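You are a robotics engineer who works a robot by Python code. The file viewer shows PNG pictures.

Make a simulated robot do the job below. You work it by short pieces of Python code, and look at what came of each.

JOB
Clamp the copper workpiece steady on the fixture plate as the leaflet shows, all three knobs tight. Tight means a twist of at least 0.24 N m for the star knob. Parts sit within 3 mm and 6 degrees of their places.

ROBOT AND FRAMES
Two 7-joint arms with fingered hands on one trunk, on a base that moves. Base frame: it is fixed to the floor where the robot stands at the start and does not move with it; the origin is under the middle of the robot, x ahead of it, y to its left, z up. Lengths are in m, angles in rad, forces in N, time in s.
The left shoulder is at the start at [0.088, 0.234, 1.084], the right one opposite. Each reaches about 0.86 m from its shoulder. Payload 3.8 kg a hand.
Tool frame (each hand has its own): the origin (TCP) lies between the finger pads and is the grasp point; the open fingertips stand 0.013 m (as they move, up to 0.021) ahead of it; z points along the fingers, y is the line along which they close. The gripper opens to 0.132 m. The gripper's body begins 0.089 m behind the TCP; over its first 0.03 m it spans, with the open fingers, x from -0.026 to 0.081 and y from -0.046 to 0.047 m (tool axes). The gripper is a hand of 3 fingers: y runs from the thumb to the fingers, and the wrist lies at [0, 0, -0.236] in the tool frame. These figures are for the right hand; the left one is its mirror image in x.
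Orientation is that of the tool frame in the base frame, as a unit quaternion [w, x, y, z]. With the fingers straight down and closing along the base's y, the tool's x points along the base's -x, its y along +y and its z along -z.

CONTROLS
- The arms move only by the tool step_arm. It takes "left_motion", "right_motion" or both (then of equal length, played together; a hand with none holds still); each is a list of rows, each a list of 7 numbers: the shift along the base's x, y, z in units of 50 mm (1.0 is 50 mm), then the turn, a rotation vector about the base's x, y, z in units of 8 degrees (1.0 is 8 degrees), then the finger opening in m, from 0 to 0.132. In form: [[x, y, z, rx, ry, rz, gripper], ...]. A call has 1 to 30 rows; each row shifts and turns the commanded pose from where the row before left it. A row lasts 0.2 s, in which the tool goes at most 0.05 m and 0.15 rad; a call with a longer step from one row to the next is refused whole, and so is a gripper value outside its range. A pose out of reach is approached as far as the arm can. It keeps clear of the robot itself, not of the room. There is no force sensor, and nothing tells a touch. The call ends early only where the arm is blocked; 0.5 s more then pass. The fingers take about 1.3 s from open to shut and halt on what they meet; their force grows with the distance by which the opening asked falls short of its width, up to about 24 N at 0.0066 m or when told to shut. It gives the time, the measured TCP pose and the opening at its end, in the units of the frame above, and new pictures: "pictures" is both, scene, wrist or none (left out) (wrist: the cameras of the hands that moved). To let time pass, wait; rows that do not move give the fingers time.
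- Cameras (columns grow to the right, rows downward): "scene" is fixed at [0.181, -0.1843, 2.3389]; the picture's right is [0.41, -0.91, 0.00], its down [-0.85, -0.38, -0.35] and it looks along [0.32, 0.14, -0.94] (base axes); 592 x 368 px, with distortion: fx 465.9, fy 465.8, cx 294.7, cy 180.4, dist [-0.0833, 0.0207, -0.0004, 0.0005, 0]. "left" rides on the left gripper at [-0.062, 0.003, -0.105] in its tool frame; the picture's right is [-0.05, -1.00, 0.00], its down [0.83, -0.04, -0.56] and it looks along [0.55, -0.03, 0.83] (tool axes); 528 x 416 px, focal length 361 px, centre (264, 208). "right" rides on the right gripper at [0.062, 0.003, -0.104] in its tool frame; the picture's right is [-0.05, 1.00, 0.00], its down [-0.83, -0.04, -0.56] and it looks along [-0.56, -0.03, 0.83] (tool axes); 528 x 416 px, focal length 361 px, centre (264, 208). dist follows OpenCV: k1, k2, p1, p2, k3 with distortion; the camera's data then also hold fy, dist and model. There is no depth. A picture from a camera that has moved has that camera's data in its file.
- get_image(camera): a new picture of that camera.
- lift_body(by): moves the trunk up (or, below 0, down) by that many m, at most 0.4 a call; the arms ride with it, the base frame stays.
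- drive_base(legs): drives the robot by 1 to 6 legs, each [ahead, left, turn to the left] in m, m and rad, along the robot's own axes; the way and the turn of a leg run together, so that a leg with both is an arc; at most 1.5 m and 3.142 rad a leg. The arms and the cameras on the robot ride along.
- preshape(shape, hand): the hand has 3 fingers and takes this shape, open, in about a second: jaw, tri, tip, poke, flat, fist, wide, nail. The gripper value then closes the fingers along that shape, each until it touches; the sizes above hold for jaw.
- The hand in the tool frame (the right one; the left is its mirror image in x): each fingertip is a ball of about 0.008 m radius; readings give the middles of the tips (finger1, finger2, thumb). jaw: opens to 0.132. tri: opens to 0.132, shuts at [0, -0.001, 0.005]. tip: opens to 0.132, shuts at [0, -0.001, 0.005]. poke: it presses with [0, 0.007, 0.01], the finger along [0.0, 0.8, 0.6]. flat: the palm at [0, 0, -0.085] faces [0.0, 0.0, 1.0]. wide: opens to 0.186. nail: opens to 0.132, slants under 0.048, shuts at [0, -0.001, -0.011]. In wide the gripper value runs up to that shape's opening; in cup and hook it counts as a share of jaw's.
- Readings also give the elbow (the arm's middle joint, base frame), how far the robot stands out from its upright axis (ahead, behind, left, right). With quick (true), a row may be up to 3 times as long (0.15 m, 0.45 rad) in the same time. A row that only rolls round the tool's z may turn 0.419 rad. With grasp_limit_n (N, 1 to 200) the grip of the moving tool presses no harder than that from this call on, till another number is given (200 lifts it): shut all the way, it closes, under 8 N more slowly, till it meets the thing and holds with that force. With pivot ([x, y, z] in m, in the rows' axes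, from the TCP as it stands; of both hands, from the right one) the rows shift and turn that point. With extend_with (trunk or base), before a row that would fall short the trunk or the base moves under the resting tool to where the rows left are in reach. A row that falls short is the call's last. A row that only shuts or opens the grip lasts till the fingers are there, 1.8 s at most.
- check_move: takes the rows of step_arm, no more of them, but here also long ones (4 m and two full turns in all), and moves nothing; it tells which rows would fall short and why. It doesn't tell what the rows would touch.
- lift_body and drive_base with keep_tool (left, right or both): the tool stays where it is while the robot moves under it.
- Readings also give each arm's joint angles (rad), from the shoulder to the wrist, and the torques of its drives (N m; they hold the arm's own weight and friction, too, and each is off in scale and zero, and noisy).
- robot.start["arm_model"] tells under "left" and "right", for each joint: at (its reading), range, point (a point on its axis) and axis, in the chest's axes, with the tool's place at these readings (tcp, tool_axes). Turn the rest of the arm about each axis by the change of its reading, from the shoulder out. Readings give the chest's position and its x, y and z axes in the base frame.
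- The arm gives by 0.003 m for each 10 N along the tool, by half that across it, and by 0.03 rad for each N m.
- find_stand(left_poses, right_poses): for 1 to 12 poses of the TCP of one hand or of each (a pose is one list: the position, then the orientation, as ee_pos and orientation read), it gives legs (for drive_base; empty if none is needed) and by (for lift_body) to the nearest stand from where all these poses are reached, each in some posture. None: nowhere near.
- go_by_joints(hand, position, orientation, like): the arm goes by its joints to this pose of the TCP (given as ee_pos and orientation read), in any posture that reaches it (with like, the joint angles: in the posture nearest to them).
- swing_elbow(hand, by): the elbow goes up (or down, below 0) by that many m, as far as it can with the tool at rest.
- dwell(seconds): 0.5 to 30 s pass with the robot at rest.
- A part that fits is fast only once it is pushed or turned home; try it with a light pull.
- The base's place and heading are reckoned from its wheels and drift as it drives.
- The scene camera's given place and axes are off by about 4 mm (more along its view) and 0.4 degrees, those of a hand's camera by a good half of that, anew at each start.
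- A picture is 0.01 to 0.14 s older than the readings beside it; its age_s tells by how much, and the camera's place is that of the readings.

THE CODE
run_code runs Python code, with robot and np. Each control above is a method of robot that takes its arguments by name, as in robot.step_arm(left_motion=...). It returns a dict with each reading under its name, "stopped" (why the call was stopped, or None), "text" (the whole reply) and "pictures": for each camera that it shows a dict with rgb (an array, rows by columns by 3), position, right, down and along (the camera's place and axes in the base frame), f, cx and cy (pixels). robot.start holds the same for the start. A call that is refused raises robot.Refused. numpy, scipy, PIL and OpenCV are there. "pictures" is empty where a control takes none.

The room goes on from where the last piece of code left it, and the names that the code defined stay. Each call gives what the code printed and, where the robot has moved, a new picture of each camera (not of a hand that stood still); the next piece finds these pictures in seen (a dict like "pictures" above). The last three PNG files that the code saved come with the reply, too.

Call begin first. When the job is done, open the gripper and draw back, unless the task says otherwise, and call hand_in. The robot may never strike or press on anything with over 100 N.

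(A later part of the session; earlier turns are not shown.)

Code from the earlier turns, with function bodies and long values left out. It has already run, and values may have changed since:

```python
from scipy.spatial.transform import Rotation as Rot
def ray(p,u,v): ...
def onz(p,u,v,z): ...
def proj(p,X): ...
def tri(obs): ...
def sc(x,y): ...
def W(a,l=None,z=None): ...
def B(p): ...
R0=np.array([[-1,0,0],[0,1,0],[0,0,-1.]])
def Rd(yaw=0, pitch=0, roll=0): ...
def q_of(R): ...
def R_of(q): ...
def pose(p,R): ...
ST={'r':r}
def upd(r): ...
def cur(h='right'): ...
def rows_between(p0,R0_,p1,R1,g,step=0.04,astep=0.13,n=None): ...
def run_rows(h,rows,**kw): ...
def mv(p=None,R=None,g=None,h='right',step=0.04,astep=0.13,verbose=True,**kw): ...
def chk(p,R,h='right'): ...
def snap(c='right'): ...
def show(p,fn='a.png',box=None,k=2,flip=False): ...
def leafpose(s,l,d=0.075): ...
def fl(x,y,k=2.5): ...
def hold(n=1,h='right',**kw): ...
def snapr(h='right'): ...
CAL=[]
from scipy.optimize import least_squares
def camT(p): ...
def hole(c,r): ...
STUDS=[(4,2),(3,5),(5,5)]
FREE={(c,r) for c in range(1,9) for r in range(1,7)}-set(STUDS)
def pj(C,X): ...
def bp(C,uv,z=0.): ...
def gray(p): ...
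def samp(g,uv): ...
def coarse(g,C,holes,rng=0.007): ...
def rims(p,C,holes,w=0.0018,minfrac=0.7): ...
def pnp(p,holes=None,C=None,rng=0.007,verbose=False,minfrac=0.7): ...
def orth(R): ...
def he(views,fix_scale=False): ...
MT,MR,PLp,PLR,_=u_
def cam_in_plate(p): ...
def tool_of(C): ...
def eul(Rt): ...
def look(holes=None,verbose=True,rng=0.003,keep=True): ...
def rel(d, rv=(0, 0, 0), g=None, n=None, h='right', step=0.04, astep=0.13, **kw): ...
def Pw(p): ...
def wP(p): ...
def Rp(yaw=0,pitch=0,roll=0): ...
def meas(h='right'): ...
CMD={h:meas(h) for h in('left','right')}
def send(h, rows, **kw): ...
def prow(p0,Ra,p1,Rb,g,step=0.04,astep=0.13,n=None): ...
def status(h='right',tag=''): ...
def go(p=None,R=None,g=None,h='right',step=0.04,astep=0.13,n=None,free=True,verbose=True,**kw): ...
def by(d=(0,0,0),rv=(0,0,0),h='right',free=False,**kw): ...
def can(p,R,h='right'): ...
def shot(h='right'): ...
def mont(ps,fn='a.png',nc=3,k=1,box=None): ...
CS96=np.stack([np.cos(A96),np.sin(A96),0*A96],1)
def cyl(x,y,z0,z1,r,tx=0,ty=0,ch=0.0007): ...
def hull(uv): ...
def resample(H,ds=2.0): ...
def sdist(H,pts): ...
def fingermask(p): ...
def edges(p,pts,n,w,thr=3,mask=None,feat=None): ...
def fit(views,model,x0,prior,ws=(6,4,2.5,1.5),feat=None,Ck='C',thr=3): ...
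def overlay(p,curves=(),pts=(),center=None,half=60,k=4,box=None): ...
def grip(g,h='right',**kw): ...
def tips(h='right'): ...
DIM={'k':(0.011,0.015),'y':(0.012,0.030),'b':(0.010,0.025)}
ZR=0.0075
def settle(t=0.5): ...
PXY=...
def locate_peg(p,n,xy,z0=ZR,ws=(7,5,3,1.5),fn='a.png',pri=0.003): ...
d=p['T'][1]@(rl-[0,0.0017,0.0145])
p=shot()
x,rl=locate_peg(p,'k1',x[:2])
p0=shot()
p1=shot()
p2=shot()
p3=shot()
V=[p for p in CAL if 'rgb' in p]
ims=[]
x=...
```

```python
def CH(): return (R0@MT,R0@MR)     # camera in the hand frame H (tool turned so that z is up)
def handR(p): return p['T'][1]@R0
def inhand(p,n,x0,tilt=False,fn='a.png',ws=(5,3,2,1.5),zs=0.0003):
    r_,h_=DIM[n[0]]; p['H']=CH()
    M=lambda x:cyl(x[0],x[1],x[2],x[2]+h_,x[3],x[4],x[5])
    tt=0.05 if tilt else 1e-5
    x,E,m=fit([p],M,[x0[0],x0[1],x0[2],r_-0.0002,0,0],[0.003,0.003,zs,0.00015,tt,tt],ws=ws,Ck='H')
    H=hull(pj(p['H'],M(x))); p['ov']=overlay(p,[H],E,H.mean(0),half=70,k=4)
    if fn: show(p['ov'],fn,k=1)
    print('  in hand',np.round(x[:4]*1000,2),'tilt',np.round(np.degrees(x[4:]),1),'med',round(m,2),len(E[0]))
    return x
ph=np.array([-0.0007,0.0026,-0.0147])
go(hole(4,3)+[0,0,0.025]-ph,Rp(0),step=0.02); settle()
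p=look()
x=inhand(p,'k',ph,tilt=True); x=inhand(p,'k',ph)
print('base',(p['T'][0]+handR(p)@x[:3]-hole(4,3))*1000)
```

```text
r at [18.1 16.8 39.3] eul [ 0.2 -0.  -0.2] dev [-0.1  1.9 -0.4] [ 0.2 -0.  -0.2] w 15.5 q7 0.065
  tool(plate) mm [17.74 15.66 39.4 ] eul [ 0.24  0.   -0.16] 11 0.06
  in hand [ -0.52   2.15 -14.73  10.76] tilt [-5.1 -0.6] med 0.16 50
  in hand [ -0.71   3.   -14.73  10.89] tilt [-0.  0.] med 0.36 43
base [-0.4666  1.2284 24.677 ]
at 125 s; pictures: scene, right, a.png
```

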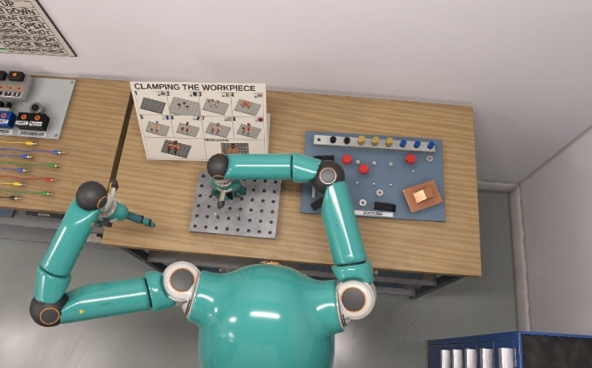

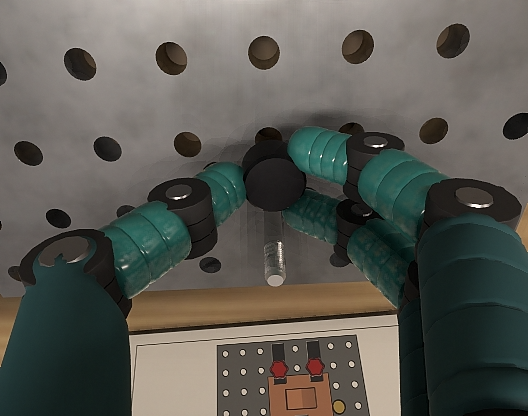

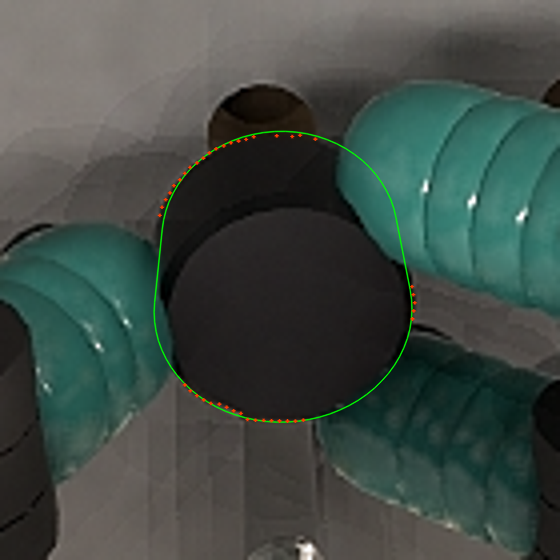

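```python
x=inhand(p,'k',ph,tilt=True)
STEM=0.010
def part_pose(p,x):
    Rh=handR(p); return p['T'][0]+Rh@x[:3], Rh@Rot.from_rotvec([x[4],x[5],0]).as_matrix()
def servo(x,tgt,zs,holes=None,rot=True,tol=0.0004,down=STEM,wait=0.5,maxn=8):
    # bring the point 'down' under the part's base over tgt, part upright; zs: base heights to pass through
    zs=list(zs); n=0
    while True:
        p=look(holes,verbose=False); 
        if p['C'] is None: return p
        b,Rq=part_pose(p,x); ax=Rq[:,2]; e=(b-ax*down-tgt)[:2]
        print('  base z %.1f tip err'%(b[2]*1000),np.round(e*1000,2),'lean',np.round(np.degrees(ax[:2]),1),'holes',len(p['o']),'cmd-z %.1f'%((CMD['right'][0][2]-p['T'][0][2])*1000))
        if not zs: return p
        good=np.linalg.norm(e)<tol
        z=zs[0]
        if len(zs)==1 and n>0 and abs(b[2]-z)<0.0025 and good or n>=maxn: return p
        if len(zs)>1: zs.pop(0)
        elif n>0 and abs(b[2]-z)<0.0015: z=z+0.0018
        rv=np.cross(ax,[0,0,1]) if rot and np.linalg.norm(ax[:2])>np.radians(0.8) else np.zeros(3)
        dR=Rot.from_rotvec(rv).as_matrix(); tp=p['T'][0]
        tip=tp+dR@(b-ax*down-tp); d=np.r_[tgt[:2],z-down]-tip
        by(d,np.degrees(rv),step=0.01,verbose=False); settle(wait); n+=1
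p=servo(x,hole(4,3),[0.022,0.018,0.014])
```

```text
in hand [ -0.52   2.15 -14.73  10.76] tilt [-5.1 -0.6] med 0.16 50
  base z 24.7 tip err [-0.18 -0.48] lean [-0.6  4.9] holes 11 cmd-z 0.2
  base z 22.2 tip err [-0.12 -0.66] lean [-0.2  0.1] holes 11 cmd-z 0.0
  base z 17.0 tip err [-0.23  0.31] lean [-0.2  0.2] holes 10 cmd-z 1.1
  base z 14.8 tip err [-0.22  0.26] lean [-0.2  0.1] holes 10 cmd-z 0.3
at 129 s; pictures: scene, right, a.png
```

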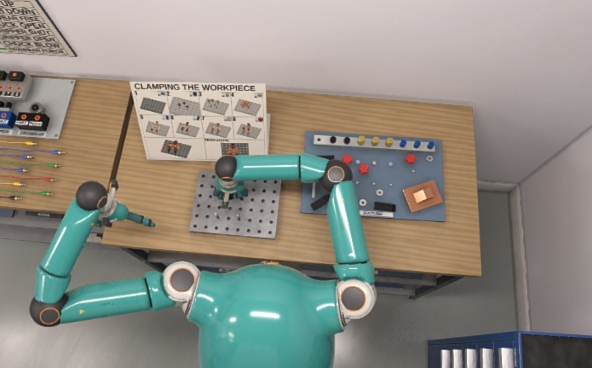

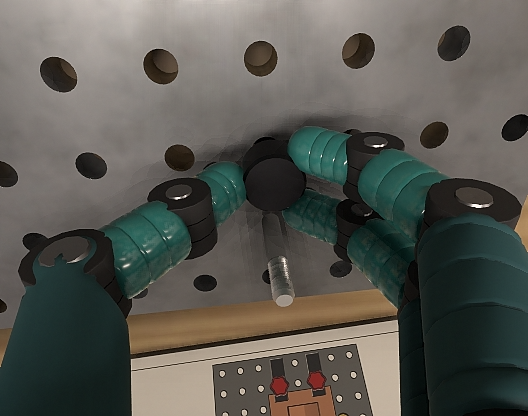

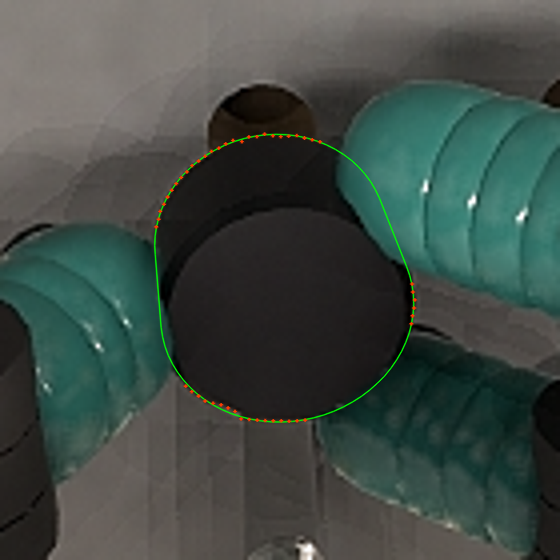

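```python
def quiet(f,*a,**k):
    import io,contextlib
    with contextlib.redirect_stdout(io.StringIO()): return f(*a,**k)
def descend(n,x,tgt,zend=0.001,dz=0.0025,holes=None,gain=0.6,down=STEM):
    p=look(holes,verbose=False); off0=CMD['right'][0][2]-p['T'][0][2]; log=[]
    for i in range(12):
        b,Rq=part_pose(p,x); e=(b-Rq[:,2]*min(down,b[2])-tgt)[:2]
        if b[2]<zend+0.0008: break
        by(np.r_[-gain*e*(np.linalg.norm(e)>0.0003),-max(0.0012,min(dz,b[2]-zend))],verbose=False); settle()
        p=look(holes,verbose=False); log.append(p)
        if p['C'] is None: return False,log
        b,Rq=part_pose(p,x); lag=CMD['right'][0][2]-p['T'][0][2]-off0
        x2=quiet(inhand,p,n,x,tilt=True,fn=None,ws=(3,2,1.5))
        print('  base z %.1f err'%(b[2]*1000),np.round((b-tgt)[:2]*1000,2),'lag %.1f'%(lag*1000),'shift',np.round((x2-x)[:3]*1000,1),np.round(np.degrees((x2-x)[4:]),1),len(p['o']),ST['r']['right_gripper_width'])
        if lag<-0.002 or abs(x2[0]-x[0])>0.001: print('  held up'); return False,log
    return True,log
ok,log=descend('k',x,hole(4,3))
mont([l['ov'] for l in log],nc=3,k=0.8)
```

```text
base z 12.6 err [-0.17 -0.71] lag -0.3 shift [-0.1  0.4 -0. ] [ 4.9 -0.3] 10 0.0155
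  base z 10.4 err [-0.18 -0.61] lag -0.6 shift [-0.6  0.1 -0.1] [0.1 6.4] 10 0.0155
  base z 7.1 err [0.46 0.29] lag 0.2 shift [-0.3  0.4 -0. ] [5.  1.1] 10 0.0156
  base z 5.0 err [0.16 0.2 ] lag -0.2 shift [-0.3 -0.  -0. ] [-0.1  2.9] 10 0.0156
  base z 1.9 err [ 0.02 -0.32] lag 0.4 shift [-0.1  0.  -0. ] [0.2 1.6] 9 0.0156
  base z 0.7 err [-0.05 -0.29] lag 0.4 shift [-0.1 -0.  -0. ] [0.1 1.5] 9 0.0156
at 135 s; pictures: scene, right, a.png
```

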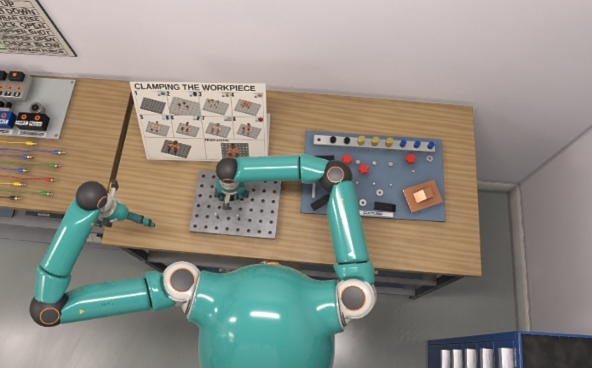

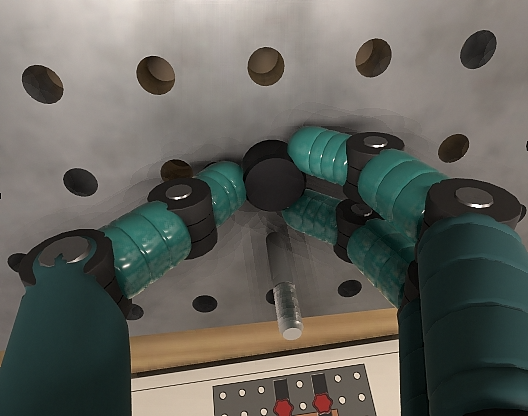

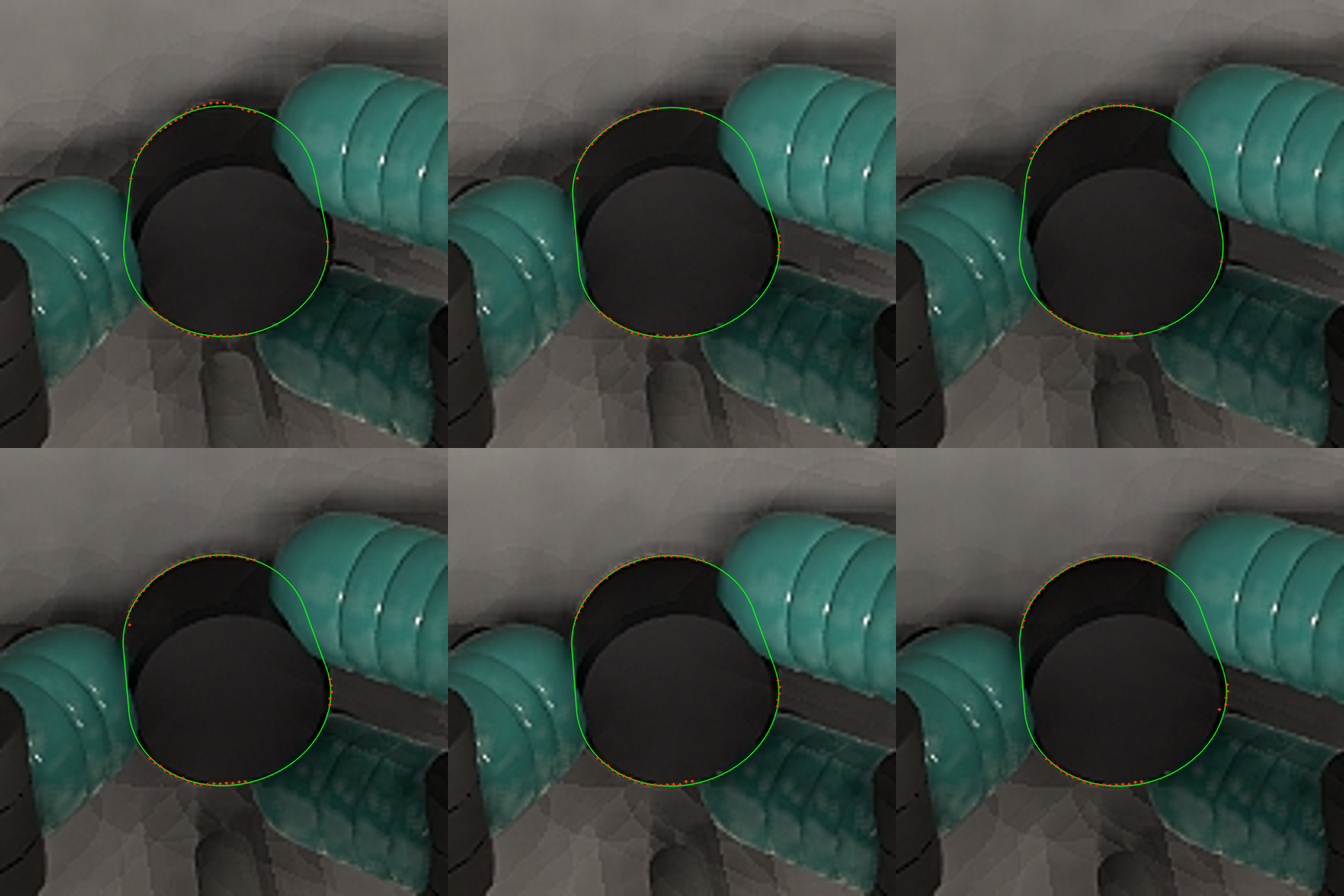

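```python
by([0,0,-0.002]); settle(); p=look(); print(part_pose(p,x)[0]*1000)
grip(0.036); hold(2); status()
by([0,0,0.02],step=0.01); go(hole(4,3)+[-0.01,0,0.08],Rp(0),g=0.06,step=0.02); settle(0.8)
FREE.discard((4,3))
def check_peg(p,n,h_,fn='a.png'):
    r_,hh=DIM[n[0]]; H_=hole(*h_)
    M=lambda x:cyl(H_[0]+x[0],H_[1]+x[1],x[2],x[2]+hh,x[3])
    x,E,m=fit([p],M,[0,0,0,r_-0.0002],[0.001,0.001,0.0003,0.0002],ws=(4,2.5,1.5))
    H=hull(pj(p['C'],M([0,0,0,r_]))); p['ov']=overlay(p,[H],E,H.mean(0),half=60,k=4)
    if fn: show(p['ov'],fn,k=1)
    print(' seat',n,h_,np.round(x*1000,2),round(m,2)); return x
p=look(); check_peg(p,'k',(4,3))
```

```text
r at [18.  13.2 13.8] eul [ 5.2  0.3 -0.2] dev [-0.9 -1.5  0. ] [ 0.2 -0.2 -0.2] w 15.6 q7 0.094
  tool(plate) mm [18.11 13.79 14.71] eul [ 4.93  0.34 -0.15] 9 0.06
[17.5188 17.1963  0.2174]
 r at [17.9 12.8 14.9] eul [ 4.9  0.3 -0.2] dev [-1.  -1.9  1.1] [ 0.  -0.2 -0.1] w 36.0 q7 0.096
 r at [18.  14.2 34.2] eul [ 4.9  0.3 -0.2] dev [-0.9 -0.5  0.4] [ 0.  -0.2 -0.1] w 36.0 q7 0.089
 r at [ 5.7 17.4 80.1] eul [-0.1 -0.1 -0.1] dev [-1.8 -0.1  0.1] [-0.1 -0.1 -0.1] w 59.7 q7 0.079
  tool(plate) mm [ 6.1  17.72 80.17] eul [-0.06 -0.03 -0.1 ] 18 0.05
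 seat k (4, 3) [-0.66  0.15 -0.03 10.8 ] 0.09
at 141 s; pictures: scene, right, a.png
```

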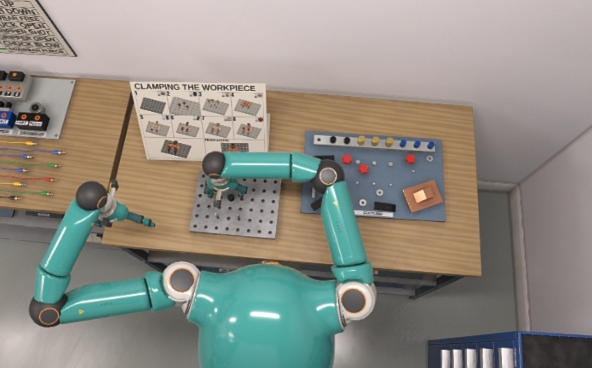

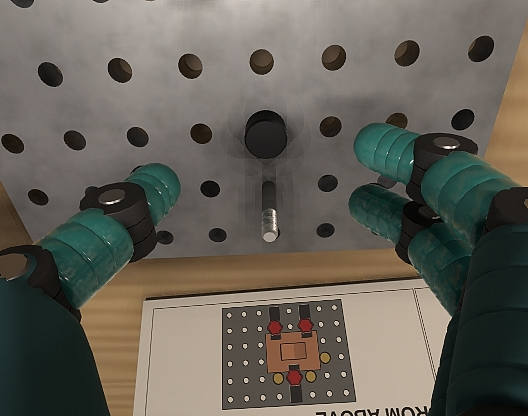

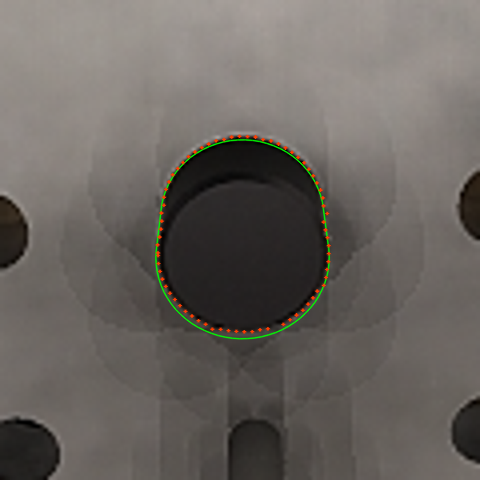

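```python
def pick_peg(n,zb,yaw=-90,force=12,ztravel=0.11,lift=0.03):
    # zb: how far under the TCP the peg's base shall be
    Rg=Rp(yaw); r_,h_=DIM[n[0]]; yo=0.002
    go([CMD['right'][0][0],CMD['right'][0][1],max(ztravel,CMD['right'][0][2])],g=0.048,verbose=False)
    t=np.r_[PXY[n],0]-Rg@[0,yo,0]
    zh=ZR+h_+0.02
    go(t+[-0.03,0,ztravel],Rg,verbose=False); go(t+[0,0,zh],Rg,step=0.02); settle()
    p=shot(); x,rl=locate_peg(p,n,PXY[n],fn=None)
    by(p['T'][1]@(rl-[0,yo,zb+0.004]),step=0.01,verbose=False); settle()
    p=shot(); x,rl=locate_peg(p,n,x[:2],fn=None)
    by(p['T'][1]@(rl-[0,yo,zb]),verbose=False); settle()
    p0=shot(); x,rl=locate_peg(p0,n,x[:2],fn=None)
    if np.linalg.norm(rl[:2]-[0,yo])>0.002: print('off'); show(p0['ov'],k=1); return None
    zs=(rl[2]+CMD['right'][0][2]-ZR)/2
    grip(0.0,grasp_limit_n=force); hold(1); print(tips())
    p1=shot()
    by([0,0,0.012],step=0.004,verbose=False); by([0,0,lift-0.012],step=0.009,verbose=False); p2=shot()
    mont([p0,p1,p2],'c.png',nc=3,k=2,box=(160,90,400,290))
    return np.array([-rl[0],rl[1]+0.0005,-zs])
def carry(n,ph,h_,yaw=0,zh=0.025,ztravel=0.11):
    c=CMD['right'][0]
    go([min(c[0],0.22),c[1],ztravel],verbose=False)
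    Rg=Rp(yaw); t=hole(*h_)-Rg@R0@ph
    go([t[0],t[1],ztravel],Rg,verbose=False)
    go(t+[0,0,zh],Rg,step=0.02); settle()
    p=look(); x=inhand(p,n,ph,tilt=True)
    return x
ph=pick_peg('k2',0.0145); print(ph)
if ph is not None: x=carry('k',ph,(3,4))
```

```text
r at [ 250.8 -304.6   43.6] eul [  0.1   0.1 -90.2] dev [-1.4 -0.9  1.1] [ 0.1 -0.1 -0.2] w 48.5 q7 0.724
k2 at [ 252.8 -303.7   10.8] med 0.15 94 base in tool [ 0.8  1.7 36.4]
k2 at [ 253.3 -304.6   10.8] med 0.19 104 base in tool [-1.1  0.9 17.1]
k2 at [ 253.7 -304.3   10.8] med 0.18 107 base in tool [ 0.2  2.9 15.1]
[[11.6, 15.0, 5.1], [-11.8, 14.7, 5.5], [-0.6, -15.3, 4.5]]
[-0.0002  0.0034 -0.0149]
 r at [-16.7  49.8  42.3] eul [-0.1 -0.1  0. ] dev [0.6 0.6 2.4] [-0.1 -0.1  0. ] w 14.1 q7 0.133
  tool(plate) mm [-16.78  49.01  41.56] eul [-0.04 -0.06 -0.02] 13 0.04
  in hand [  0.41   2.85 -14.93  10.81] tilt [-1.8 -0.1] med 0.09 43
at 159 s; pictures: scene, right, c.png, a.png
```

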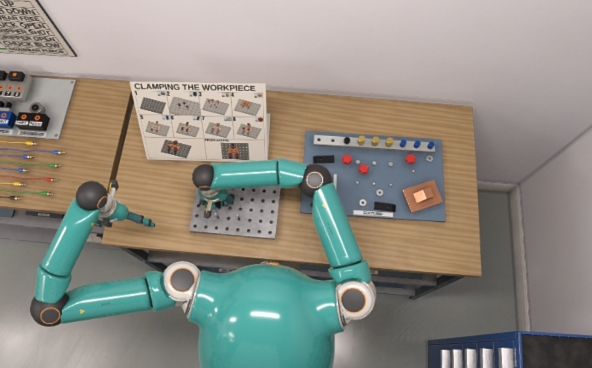

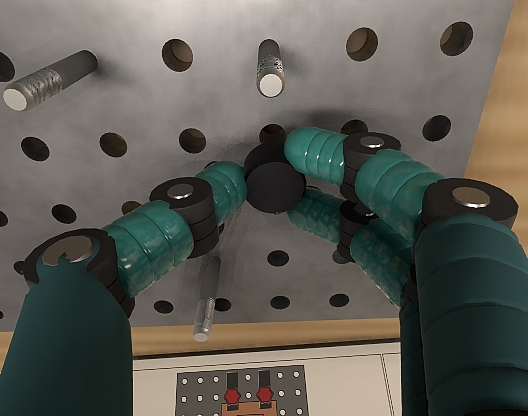

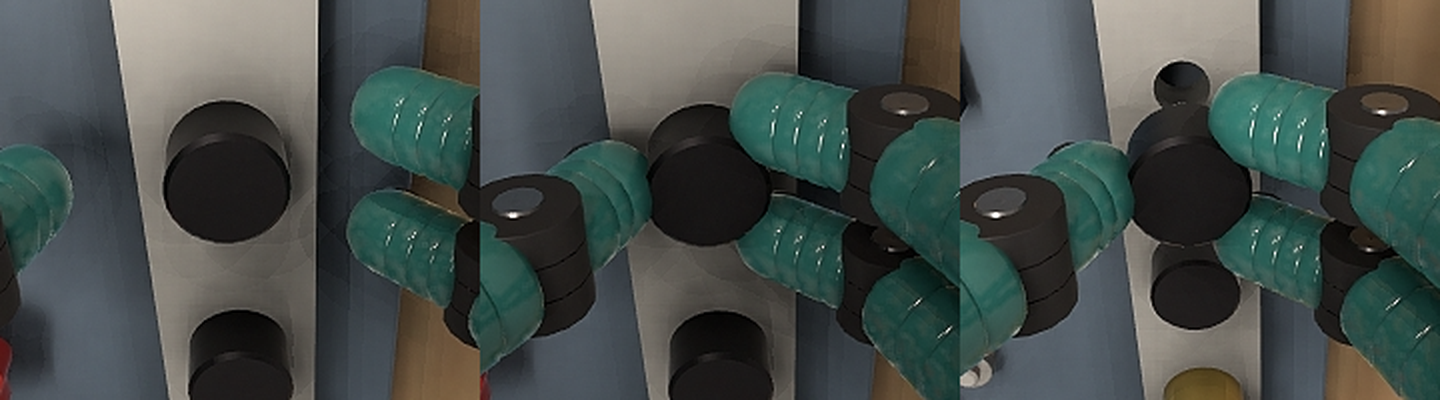

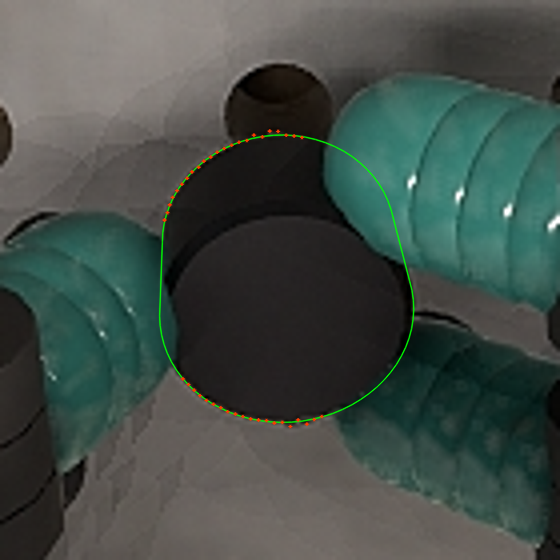

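```python
def finish_peg(n,x,h_,gopen=0.036):
    p=servo(x,hole(*h_),[0.02,0.014])
    if p['C'] is None: return False
    ok,log=descend(n,x,hole(*h_),dz=0.003)
    if not ok:
        mont([l['ov'] for l in log if 'ov' in l],nc=3,k=0.8); return False
    by([0,0,-0.0018],verbose=False); settle()
    grip(gopen); hold(1)
    by([0,0,0.012+DIM[n[0]][1]*0.6],step=0.01,verbose=False)
    c,Rc=CMD['right']; yaw=np.round(eul(Rc)[2]/90)*90
    go([c[0],c[1],0.09],Rp(yaw),g=0.06,step=0.02,verbose=False); settle(0.8)
    FREE.discard(h_)
    p=look(); check_peg(p,n,h_,'b.png'); return True
ok=finish_peg('k',x,(3,4))
if ok:
    ph=pick_peg('k3',0.0145); print(ph)
    if ph is not None: x=carry('k',ph,(5,4))
```

```text
base z 26.6 tip err [ 1.19 -0.96] lean [-0.2  1.8] holes 13 cmd-z -1.1
  base z 19.7 tip err [-0.54 -1.34] lean [-0.1  0.2] holes 13 cmd-z -0.8
  base z 14.2 tip err [0.51 1.09] lean [-0.1  0.2] holes 14 cmd-z -1.0
  base z 15.0 tip err [0.61 0.06] lean [-0.1  0.2] holes 12 cmd-z -0.2
  base z 15.9 tip err [-0.38  0.02] lean [-0.1  0.2] holes 11 cmd-z -0.3
  base z 12.7 err [-0.34  0.02] lag 0.2 shift [-0.2  0.3  0. ] [ 3.3 -0.3] 12 0.0133
  base z 9.5 err [-0.44  0.03] lag 0.4 shift [-0.  -0.1 -0. ] [ 1.2 -0. ] 12 0.0134
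  base z 7.3 err [-0.46  0.07] lag -0.4 shift [-0.1  0.  -0. ] [1.2 1.1] 12 0.0134
  base z 4.0 err [-0.55  0.06] lag -0.1 shift [ 0.1 -0.1 -0. ] [0.6 0. ] 12 0.0134
  base z 0.7 err [0.14 0.16] lag 0.2 shift [-0.1 -0.1 -0. ] [1.3 0.5] 11 0.0134
  tool(plate) mm [-18.15  48.82  91.6 ] eul [ 0.13 -0.04 -0.02] 22 0.05
 seat k (3, 4) [-0.1   0.32 -0.01 10.81] 0.09
 r at [ 252.7 -351.3   42.9] eul [ -0.   -0.2 -90. ] dev [-0.2  0.5  0.4] [-0.2  0.   0. ] w 48.0 q7 0.653
k3 at [ 254.5 -352.4   10.7] med 0.15 93 base in tool [-1.3  1.6 34.9]
k3 at [ 253.9 -352.8   10.8] med 0.17 102 base in tool [ 0.8  1.4 19.7]
k3 at [ 254.1 -352.3   10.8] med 0.2 107 base in tool [ 0.7  2.1 14.1]
[[12.5, 19.3, 6.7], [-11.8, 19.9, 5.0], [0.1, -14.0, 3.4]]
[-0.0007  0.0026 -0.0138]
 r at [-17.5 -19.3  36.5] eul [ 0.1 -0.   0.2] dev [-0.6  0.8 -2.3] [ 0.1 -0.   0.2] w 16.6 q7 0.202
  tool(plate) mm [-17.99 -18.96  36.94] eul [0.16 0.03 0.14] 13 0.07
  in hand [ -1.83   3.72 -13.85  10.72] tilt [-8.4 -0.3] med 0.21 50
at 195 s; pictures: scene, right, b.png, c.png, a.png
```

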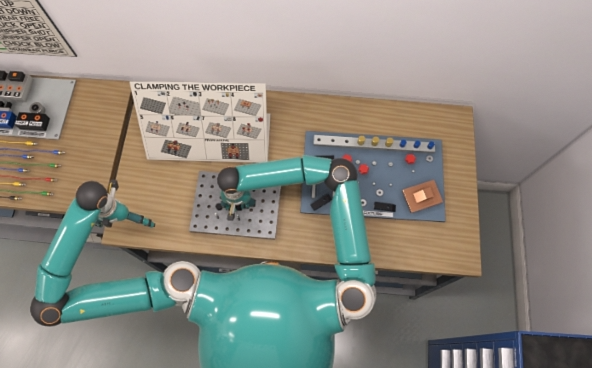

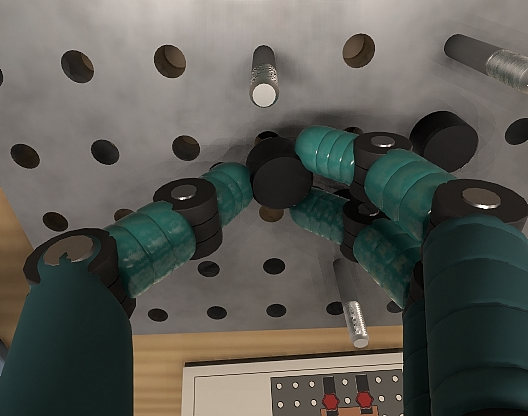

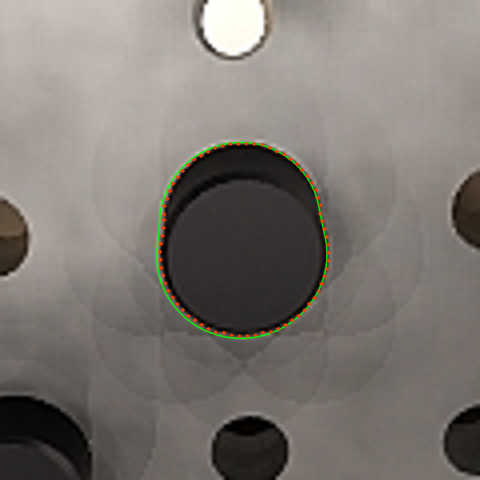

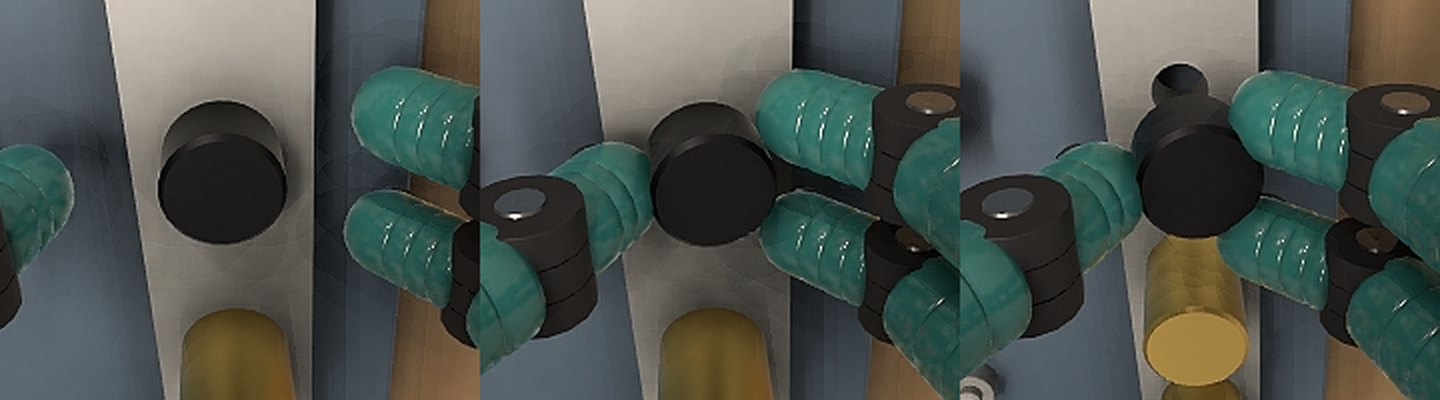

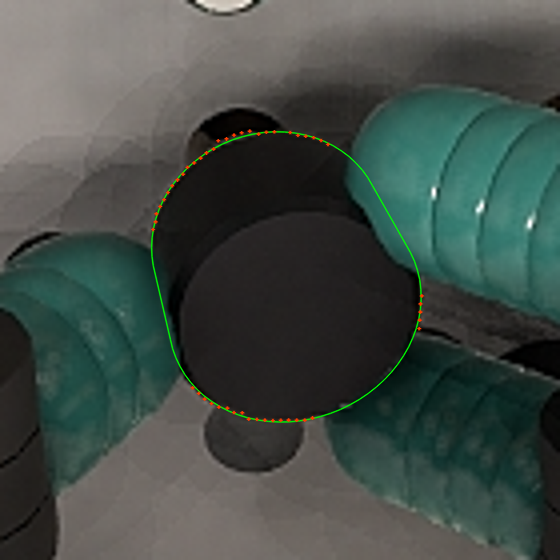

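```python
print(tips())
T=[]
for i in range(4):
    by([0,0,0.002*(-1)**i],verbose=False); T.append(ST['r']['right_fingertips'])
print(np.array(T)*1000)
p=look()
for z in (-0.014,-0.0155,-0.017):
    inhand(p,'k',[x[0]+(-0.0138-z)*0.55,x[1],z],tilt=True)
```

```text
[[12.3, 17.4, 5.4], [-11.6, 15.8, 5.0], [0.1, -12.3, 2.9]]
[[[ 12.3  17.4   5.4]
  [-11.6  15.8   5. ]
  [  0.1 -12.3   2.9]]

 [[ 12.3  17.4   5.4]
  [-11.6  15.8   5. ]
  [  0.1 -12.3   2.9]]

 [[ 12.3  17.4   5.4]
  [-11.6  15.8   5. ]
  [  0.1 -12.3   2.9]]

 [[ 12.3  17.4   5.4]
  [-11.6  15.8   5. ]
  [  0.1 -12.3   2.9]]]
  tool(plate) mm [-16.44 -20.09  38.32] eul [-0.34 -0.03  0.12] 12 0.05
  in hand [ -1.75   3.74 -14.04  10.73] tilt [-8.4 -0.1] med 0.22 52
  in hand [ -1.32   3.66 -15.51  10.81] tilt [-9.3  4.1] med 0.2 49
  in hand [ -0.2    3.77 -16.98  11.06] tilt [-8.4  0.5] med 0.15 50
at 197 s; pictures: scene, a.png
```

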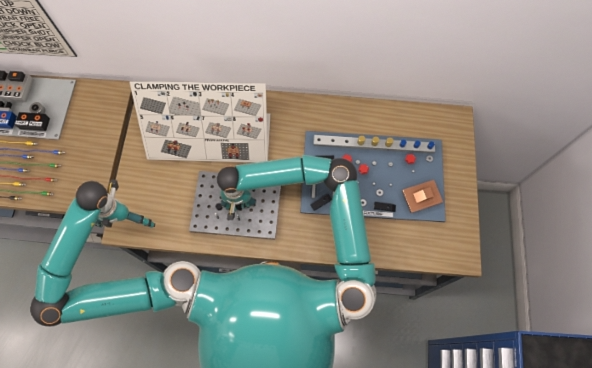

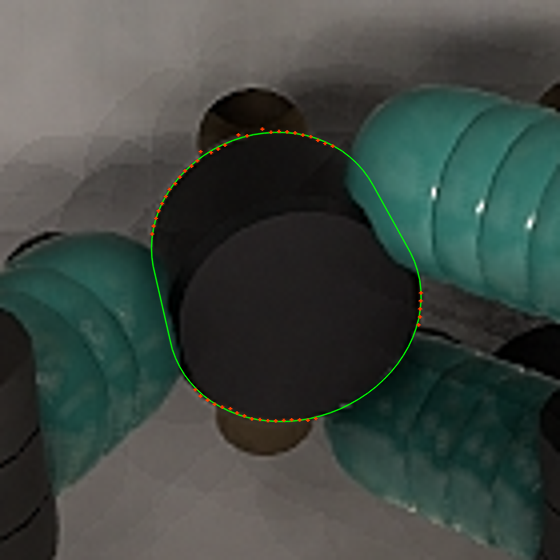

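```python
x=np.array([-0.0007,0.00374,-0.016,0.0108,np.radians(-8.4),0.005])
ok=finish_peg('k',x,(5,4))
```

```text
base z 22.3 tip err [ 0.31 -0.47] lean [0.2 8.7] holes 12 cmd-z 0.0
  base z 19.6 tip err [-0.7   0.72] lean [-0.1 -0.1] holes 12 cmd-z 0.5
  base z 13.8 tip err [ 1.   -0.17] lean [-0.1 -0. ] holes 14 cmd-z 0.7
  base z 15.7 tip err [-0.05  0.8 ] lean [-0.1 -0.1] holes 13 cmd-z 0.8
  base z 13.9 tip err [-0.04 -0.65] lean [-0.1 -0.1] holes 13 cmd-z 1.0
  base z 15.7 tip err [-0.09  0.37] lean [-0.1 -0.1] holes 13 cmd-z 1.1
  base z 12.5 err [-1.13  0.25] lag 0.2 shift [-0.2  0.3  0. ] [-0.1  0.9] 13 0.0151
  base z 11.0 err [-1.07 -0.17] lag -1.3 shift [0.1 0.3 0. ] [-0.8  0. ] 12 0.0153
  base z 7.8 err [-0.17 -0.04] lag -1.1 shift [0.  0.4 0. ] [-0.3  0.3] 12 0.0154
  base z 5.6 err [-0.14 -0.04] lag -1.9 shift [0.1 0.4 0. ] [ 0.1 -0.1] 12 0.0153
  base z 2.5 err [-0.06 -0.68] lag -1.8 shift [0.1 0.5 0. ] [0.1 0.3] 12 0.0153
  base z 0.2 err [-0.02  0.22] lag -1.1 shift [0.  0.2 0. ] [-1.2  0.8] 11 0.0153
  tool(plate) mm [-15.96 -23.2   89.01] eul [-0.18  0.06  0.1 ] 18 0.05
 seat k (5, 4) [-0.59  0.1  -0.02 10.8 ] 0.09
at 215 s; pictures: scene, right, b.png
```

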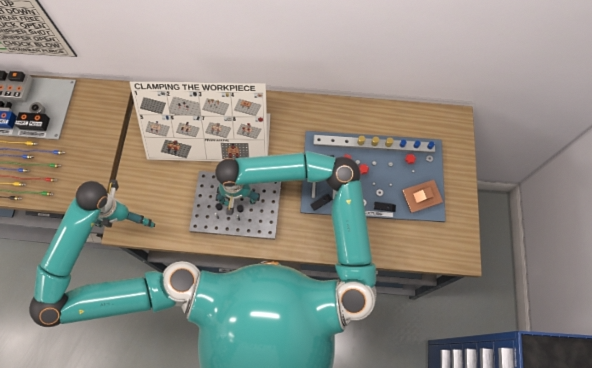

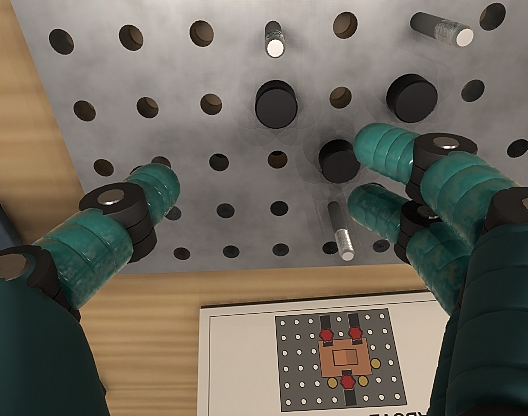

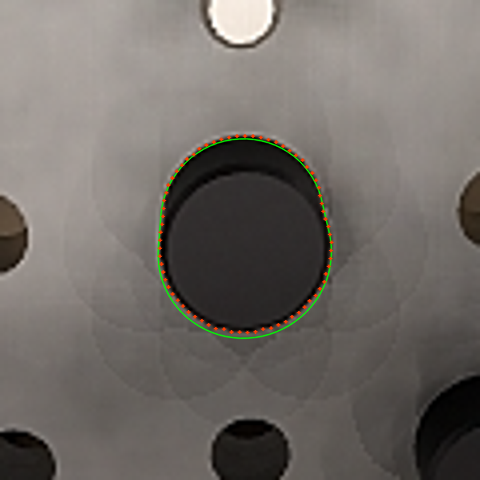

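```python
def close(force,g=0.0,h='right'):
    grip(g,h=h,grasp_limit_n=force); last=None
    for i in range(6):
        hold(2,h=h); w=ST['r'][h+'_gripper_width']
        if last is not None and abs(w-last)<0.0003: break
        last=w
    print('  closed w',w,tips(h))
def pick_peg(n,zb,yaw=-90,force=12,ztravel=0.11,lift=0.03):
    Rg=Rp(yaw); r_,h_=DIM[n[0]]; yo=0.002
    go([CMD['right'][0][0],CMD['right'][0][1],max(0.11,CMD['right'][0][2])],g=0.042,verbose=False)
    t=np.r_[PXY[n],0]-Rg@[0,yo,0]
    zh=ZR+h_+0.02
    go(t+[-0.03,0,ztravel],Rg,verbose=False); go(t+[0,0,zh],Rg,step=0.02); settle()
    p=shot(); x,rl=locate_peg(p,n,PXY[n],fn=None)
    by(p['T'][1]@(rl-[0,yo,zb+0.004]),step=0.01,verbose=False); settle()
    p=shot(); x,rl=locate_peg(p,n,x[:2],fn=None)
    by(p['T'][1]@(rl-[0,yo,zb])*[0.7,0.7,1],verbose=False); settle()
    p0=shot(); x,rl=locate_peg(p0,n,x[:2],fn=None)
    if np.linalg.norm(rl[:2]-[0,yo])>0.002: print('off'); show(p0['ov'],k=1); return None
    zs=(2*rl[2]+CMD['right'][0][2]-ZR)/3
    close(force)
    p1=shot()
    by([0,0,0.012],step=0.004,verbose=False); by([0,0,lift-0.012],step=0.009,verbose=False); p2=shot()
    mont([p0,p1,p2],'c.png',nc=3,k=2,box=(160,90,400,290))
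    return np.array([-rl[0]*0.5,rl[1]+0.0005,-zs])
ph=pick_peg('y1',0.023,force=14); print(ph)
if ph is not None: x=carry('y',ph,(3,2),yaw=-90)
```

```text
r at [ 254.4 -399.1   57.5] eul [ -0.1  -0.4 -90. ] dev [0.8 0.8 0. ] [-0.4  0.1  0. ] w 42.1 q7 0.548
y1 at [ 255.9 -399.8   11.5] med 0.24 105 base in tool [ 0.3  1.  49.8]
y1 at [ 255.9 -399.7   11.7] med 0.14 120 base in tool [-1.   2.2 27.3]
y1 at [ 255.4 -401.5   11.8] med 0.11 126 base in tool [-0.1  2.5 23.2]
  closed w 0.014 [[11.8, 15.7, 5.3], [-11.8, 15.0, 5.0], [0.5, -16.4, 3.4]]
[ 0.0001  0.003  -0.0231]
 r at [50.1 54.5 48.5] eul [ -0.3   0.1 -90.2] dev [0.6 2.  0.4] [ 0.1  0.3 -0.2] w 14.5 q7 1.44
  tool(plate) mm [50.15 55.23 48.86] eul [ -0.21  -0.01 -90.02] 20 0.05
  in hand [ -0.19   2.25 -23.1   11.81] tilt [-2.4  2.4] med 0.15 73
at 233 s; pictures: scene, right, c.png, a.png
```

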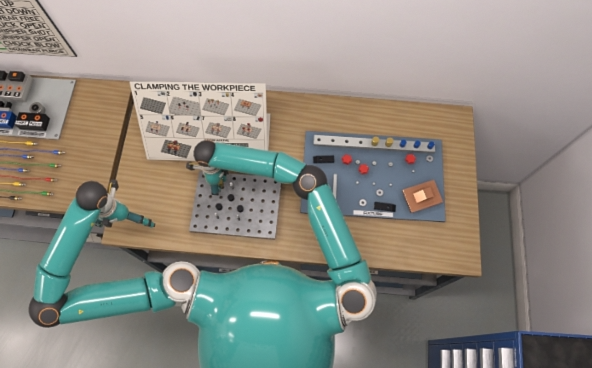

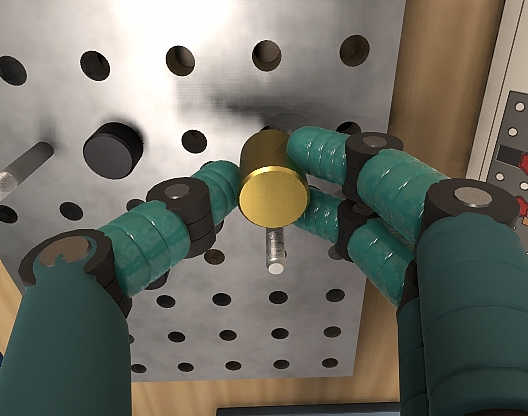

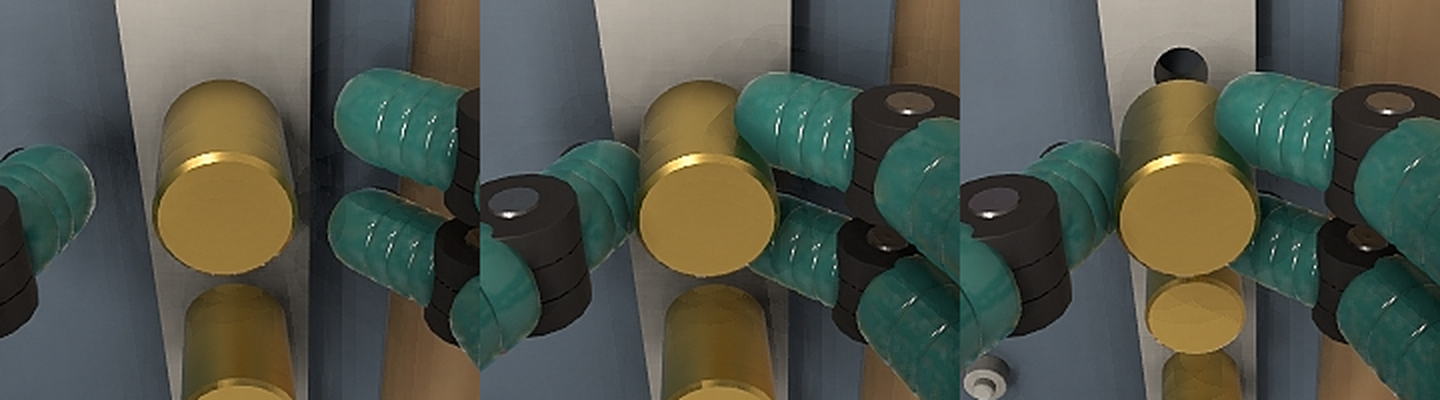

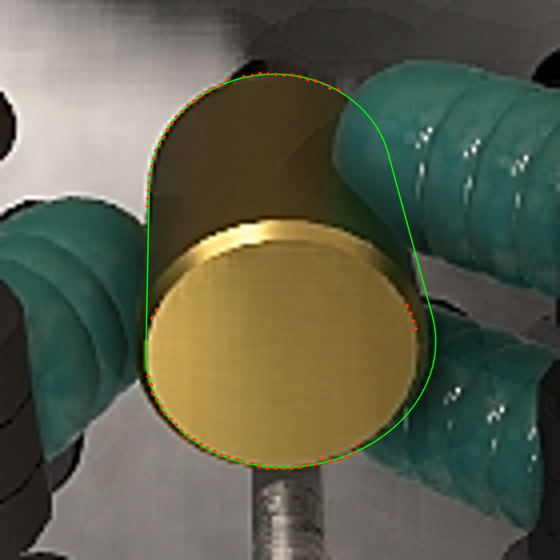

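```python
def circ(c,r,R=np.eye(3)): return CS96*r@R.T+c
def fit2(views,curves,x0,prior,ws=(4,3,2,1.5),Ck='C',thr=2.5):
    # curves(x) -> list of (3D points of a convex curve, selector(pts,normals) or None)
    x0=np.array(x0,float); x=x0.copy(); prior=np.array(prior,float)
    for p in views:
        if 'fm' not in p: p['fm']=fingermask(p)
    for w in ws:
        E=[]
        for p in views:
            Ep=[]
            for X,sel in curves(x):
                pts,n=resample(hull(pj(p[Ck],X)))
                if sel is not None: m=sel(pts,n); pts,n=pts[m],n[m]
                Ep.append(edges(p,pts,n,w,thr=thr,mask=p['fm']) if len(pts) else np.zeros((0,2)))
            E.append(Ep)
        def f(y):
            cs=curves(x0+y*prior)
            return np.r_[np.concatenate([sdist(hull(pj(p[Ck],X)),e) for p,Ep in zip(views,E) for (X,_),e in zip(cs,Ep)]),y*0.5]
        s=least_squares(f,(x-x0)/prior,loss='soft_l1' if w>3 else 'cauchy',f_scale=0.5); x=x0+s.x*prior
    return x,E,np.median(np.abs(s.fun[:-len(x)]))
def inhand(p,n,x0,tilt=True,fn='a.png',ws=(4,3,2,1.5),zs=0.0002):
    r_,h_=DIM[n[0]]; p['H']=CH()
    def cv_(x):
        R=Rot.from_rotvec([x[4],x[5],0]).as_matrix(); b=np.array(x[:3])
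        return [(circ(b+R[:,2]*h_,x[3],R),lambda q,n:n[:,1]>-0.5),(circ(b+R[:,2]*0.0005,r_-0.0002,R),lambda q,n:n[:,1]<-0.1)]
    xi=[x0[0],x0[1],x0[2],r_-0.001,0,0] if len(x0)==3 else list(x0)
    x,E,m=fit2([p],cv_,xi,[0.003,0.003,zs,0.0003,0.05,0.03],ws=ws,Ck='H')
    Hs=[hull(pj(p['H'],X)) for X,_ in cv_(x)]; p['ov']=overlay(p,Hs,E[0],Hs[0].mean(0)-[0,10],half=70,k=4)
    if fn: show(p['ov'],fn,k=1)
    print('  in hand',np.round(x[:4]*1000,2),'tilt',np.round(np.degrees(x[4:]),1),'med',round(m,2),[len(e) for e in E[0]])
    return x
p=look(); x=inhand(p,'y',ph)
```

```text
tool(plate) mm [50.14 55.23 48.86] eul [ -0.21  -0.01 -90.02] 20 0.05
  in hand [ -0.2    2.38 -23.1   10.99] tilt [-1.  3.] med 0.14 [34, 29]
at 233 s; pictures: a.png
```

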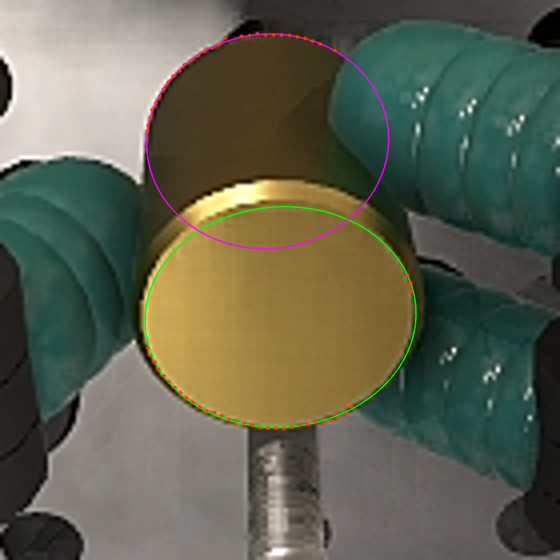

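```python
x[5]=np.radians(0.8); x[0]+=0.0003
def descend(n,x,tgt,zend=0.001,dz=0.0025,holes=None,gain=0.6,down=STEM):
    p=look(holes,verbose=False); log=[]
    xr=quiet(inhand,p,n,x,fn=None,ws=(3,2,1.5)); off0=0.5*(CMD['right'][0][2]-p['T'][0][2])
    for i in range(12):
        b,Rq=part_pose(p,x); e=(b-Rq[:,2]*min(down,b[2])-tgt)[:2]
        if b[2]<zend+0.0008: break
        by(np.r_[-gain*e*(np.linalg.norm(e)>0.0003),-max(0.0012,min(dz,b[2]-zend))],verbose=False); settle()
        p=look(holes,verbose=False); log.append(p)
        if p['C'] is None: return False,log
        b,Rq=part_pose(p,x); lag=CMD['right'][0][2]-p['T'][0][2]-off0
        x2=quiet(inhand,p,n,xr,fn=None,ws=(3,2,1.5))
        print('  base z %.1f err'%(b[2]*1000),np.round((b-tgt)[:2]*1000,2),'lag %.1f'%(lag*1000),'shift',np.round((x2-xr)[:3]*1000,1),np.round(np.degrees((x2-xr)[4:]),1),len(p['o']),ST['r']['right_gripper_width'])
        if lag<-0.0025 or abs(x2[0]-xr[0])>0.001: print('  held up'); return False,log
    return True,log
ok=finish_peg('y',x,(3,2))
```

```text
base z 25.8 tip err [-0.27  2.76] lean [ 1.2 -0.8] holes 20 cmd-z -0.7
  base z 20.1 tip err [-0.31 -0.65] lean [-0.2 -0.1] holes 19 cmd-z -0.7
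  base z 13.4 tip err [ 0.36 -1.12] lean [-0.1 -0.1] holes 19 cmd-z -0.1
  base z 15.9 tip err [ 0.49 -1.16] lean [-0.2 -0.1] holes 19 cmd-z -0.2
  base z 13.7 tip err [-1.09  0.26] lean [-0.1 -0.1] holes 19 cmd-z 0.1
  base z 15.4 tip err [-0.04  0.39] lean [-0.1 -0.1] holes 19 cmd-z 0.5
  base z 12.9 err [ 0.08 -0.63] lag -0.3 shift [ 0. -0.  0.] [ 0.  -0.1] 19 0.0145
  base z 10.4 err [-0.56  0.07] lag -0.8 shift [0.2 0.1 0. ] [ 0.4 -0.7] 20 0.0145
  base z 7.5 err [0.31 0.53] lag -0.9 shift [ 0.6 -0.   0. ] [ 0.2 -2. ] 20 0.0145
  base z 4.7 err [0.27 0.26] lag -1.0 shift [0.5 0.  0. ] [ 0.3 -1.7] 19 0.0145
  base z 1.2 err [0.27 0.09] lag -0.6 shift [0.4 0.  0. ] [ 0.3 -1.6] 19 0.0145
  tool(plate) mm [50.13 53.17 89.9 ] eul [ -0.17  -0.02 -90.08] 28 0.05
 seat y (3, 2) [-0.41  0.84 -0.03 11.39] 0.25
at 249 s; pictures: scene, right, b.png
```

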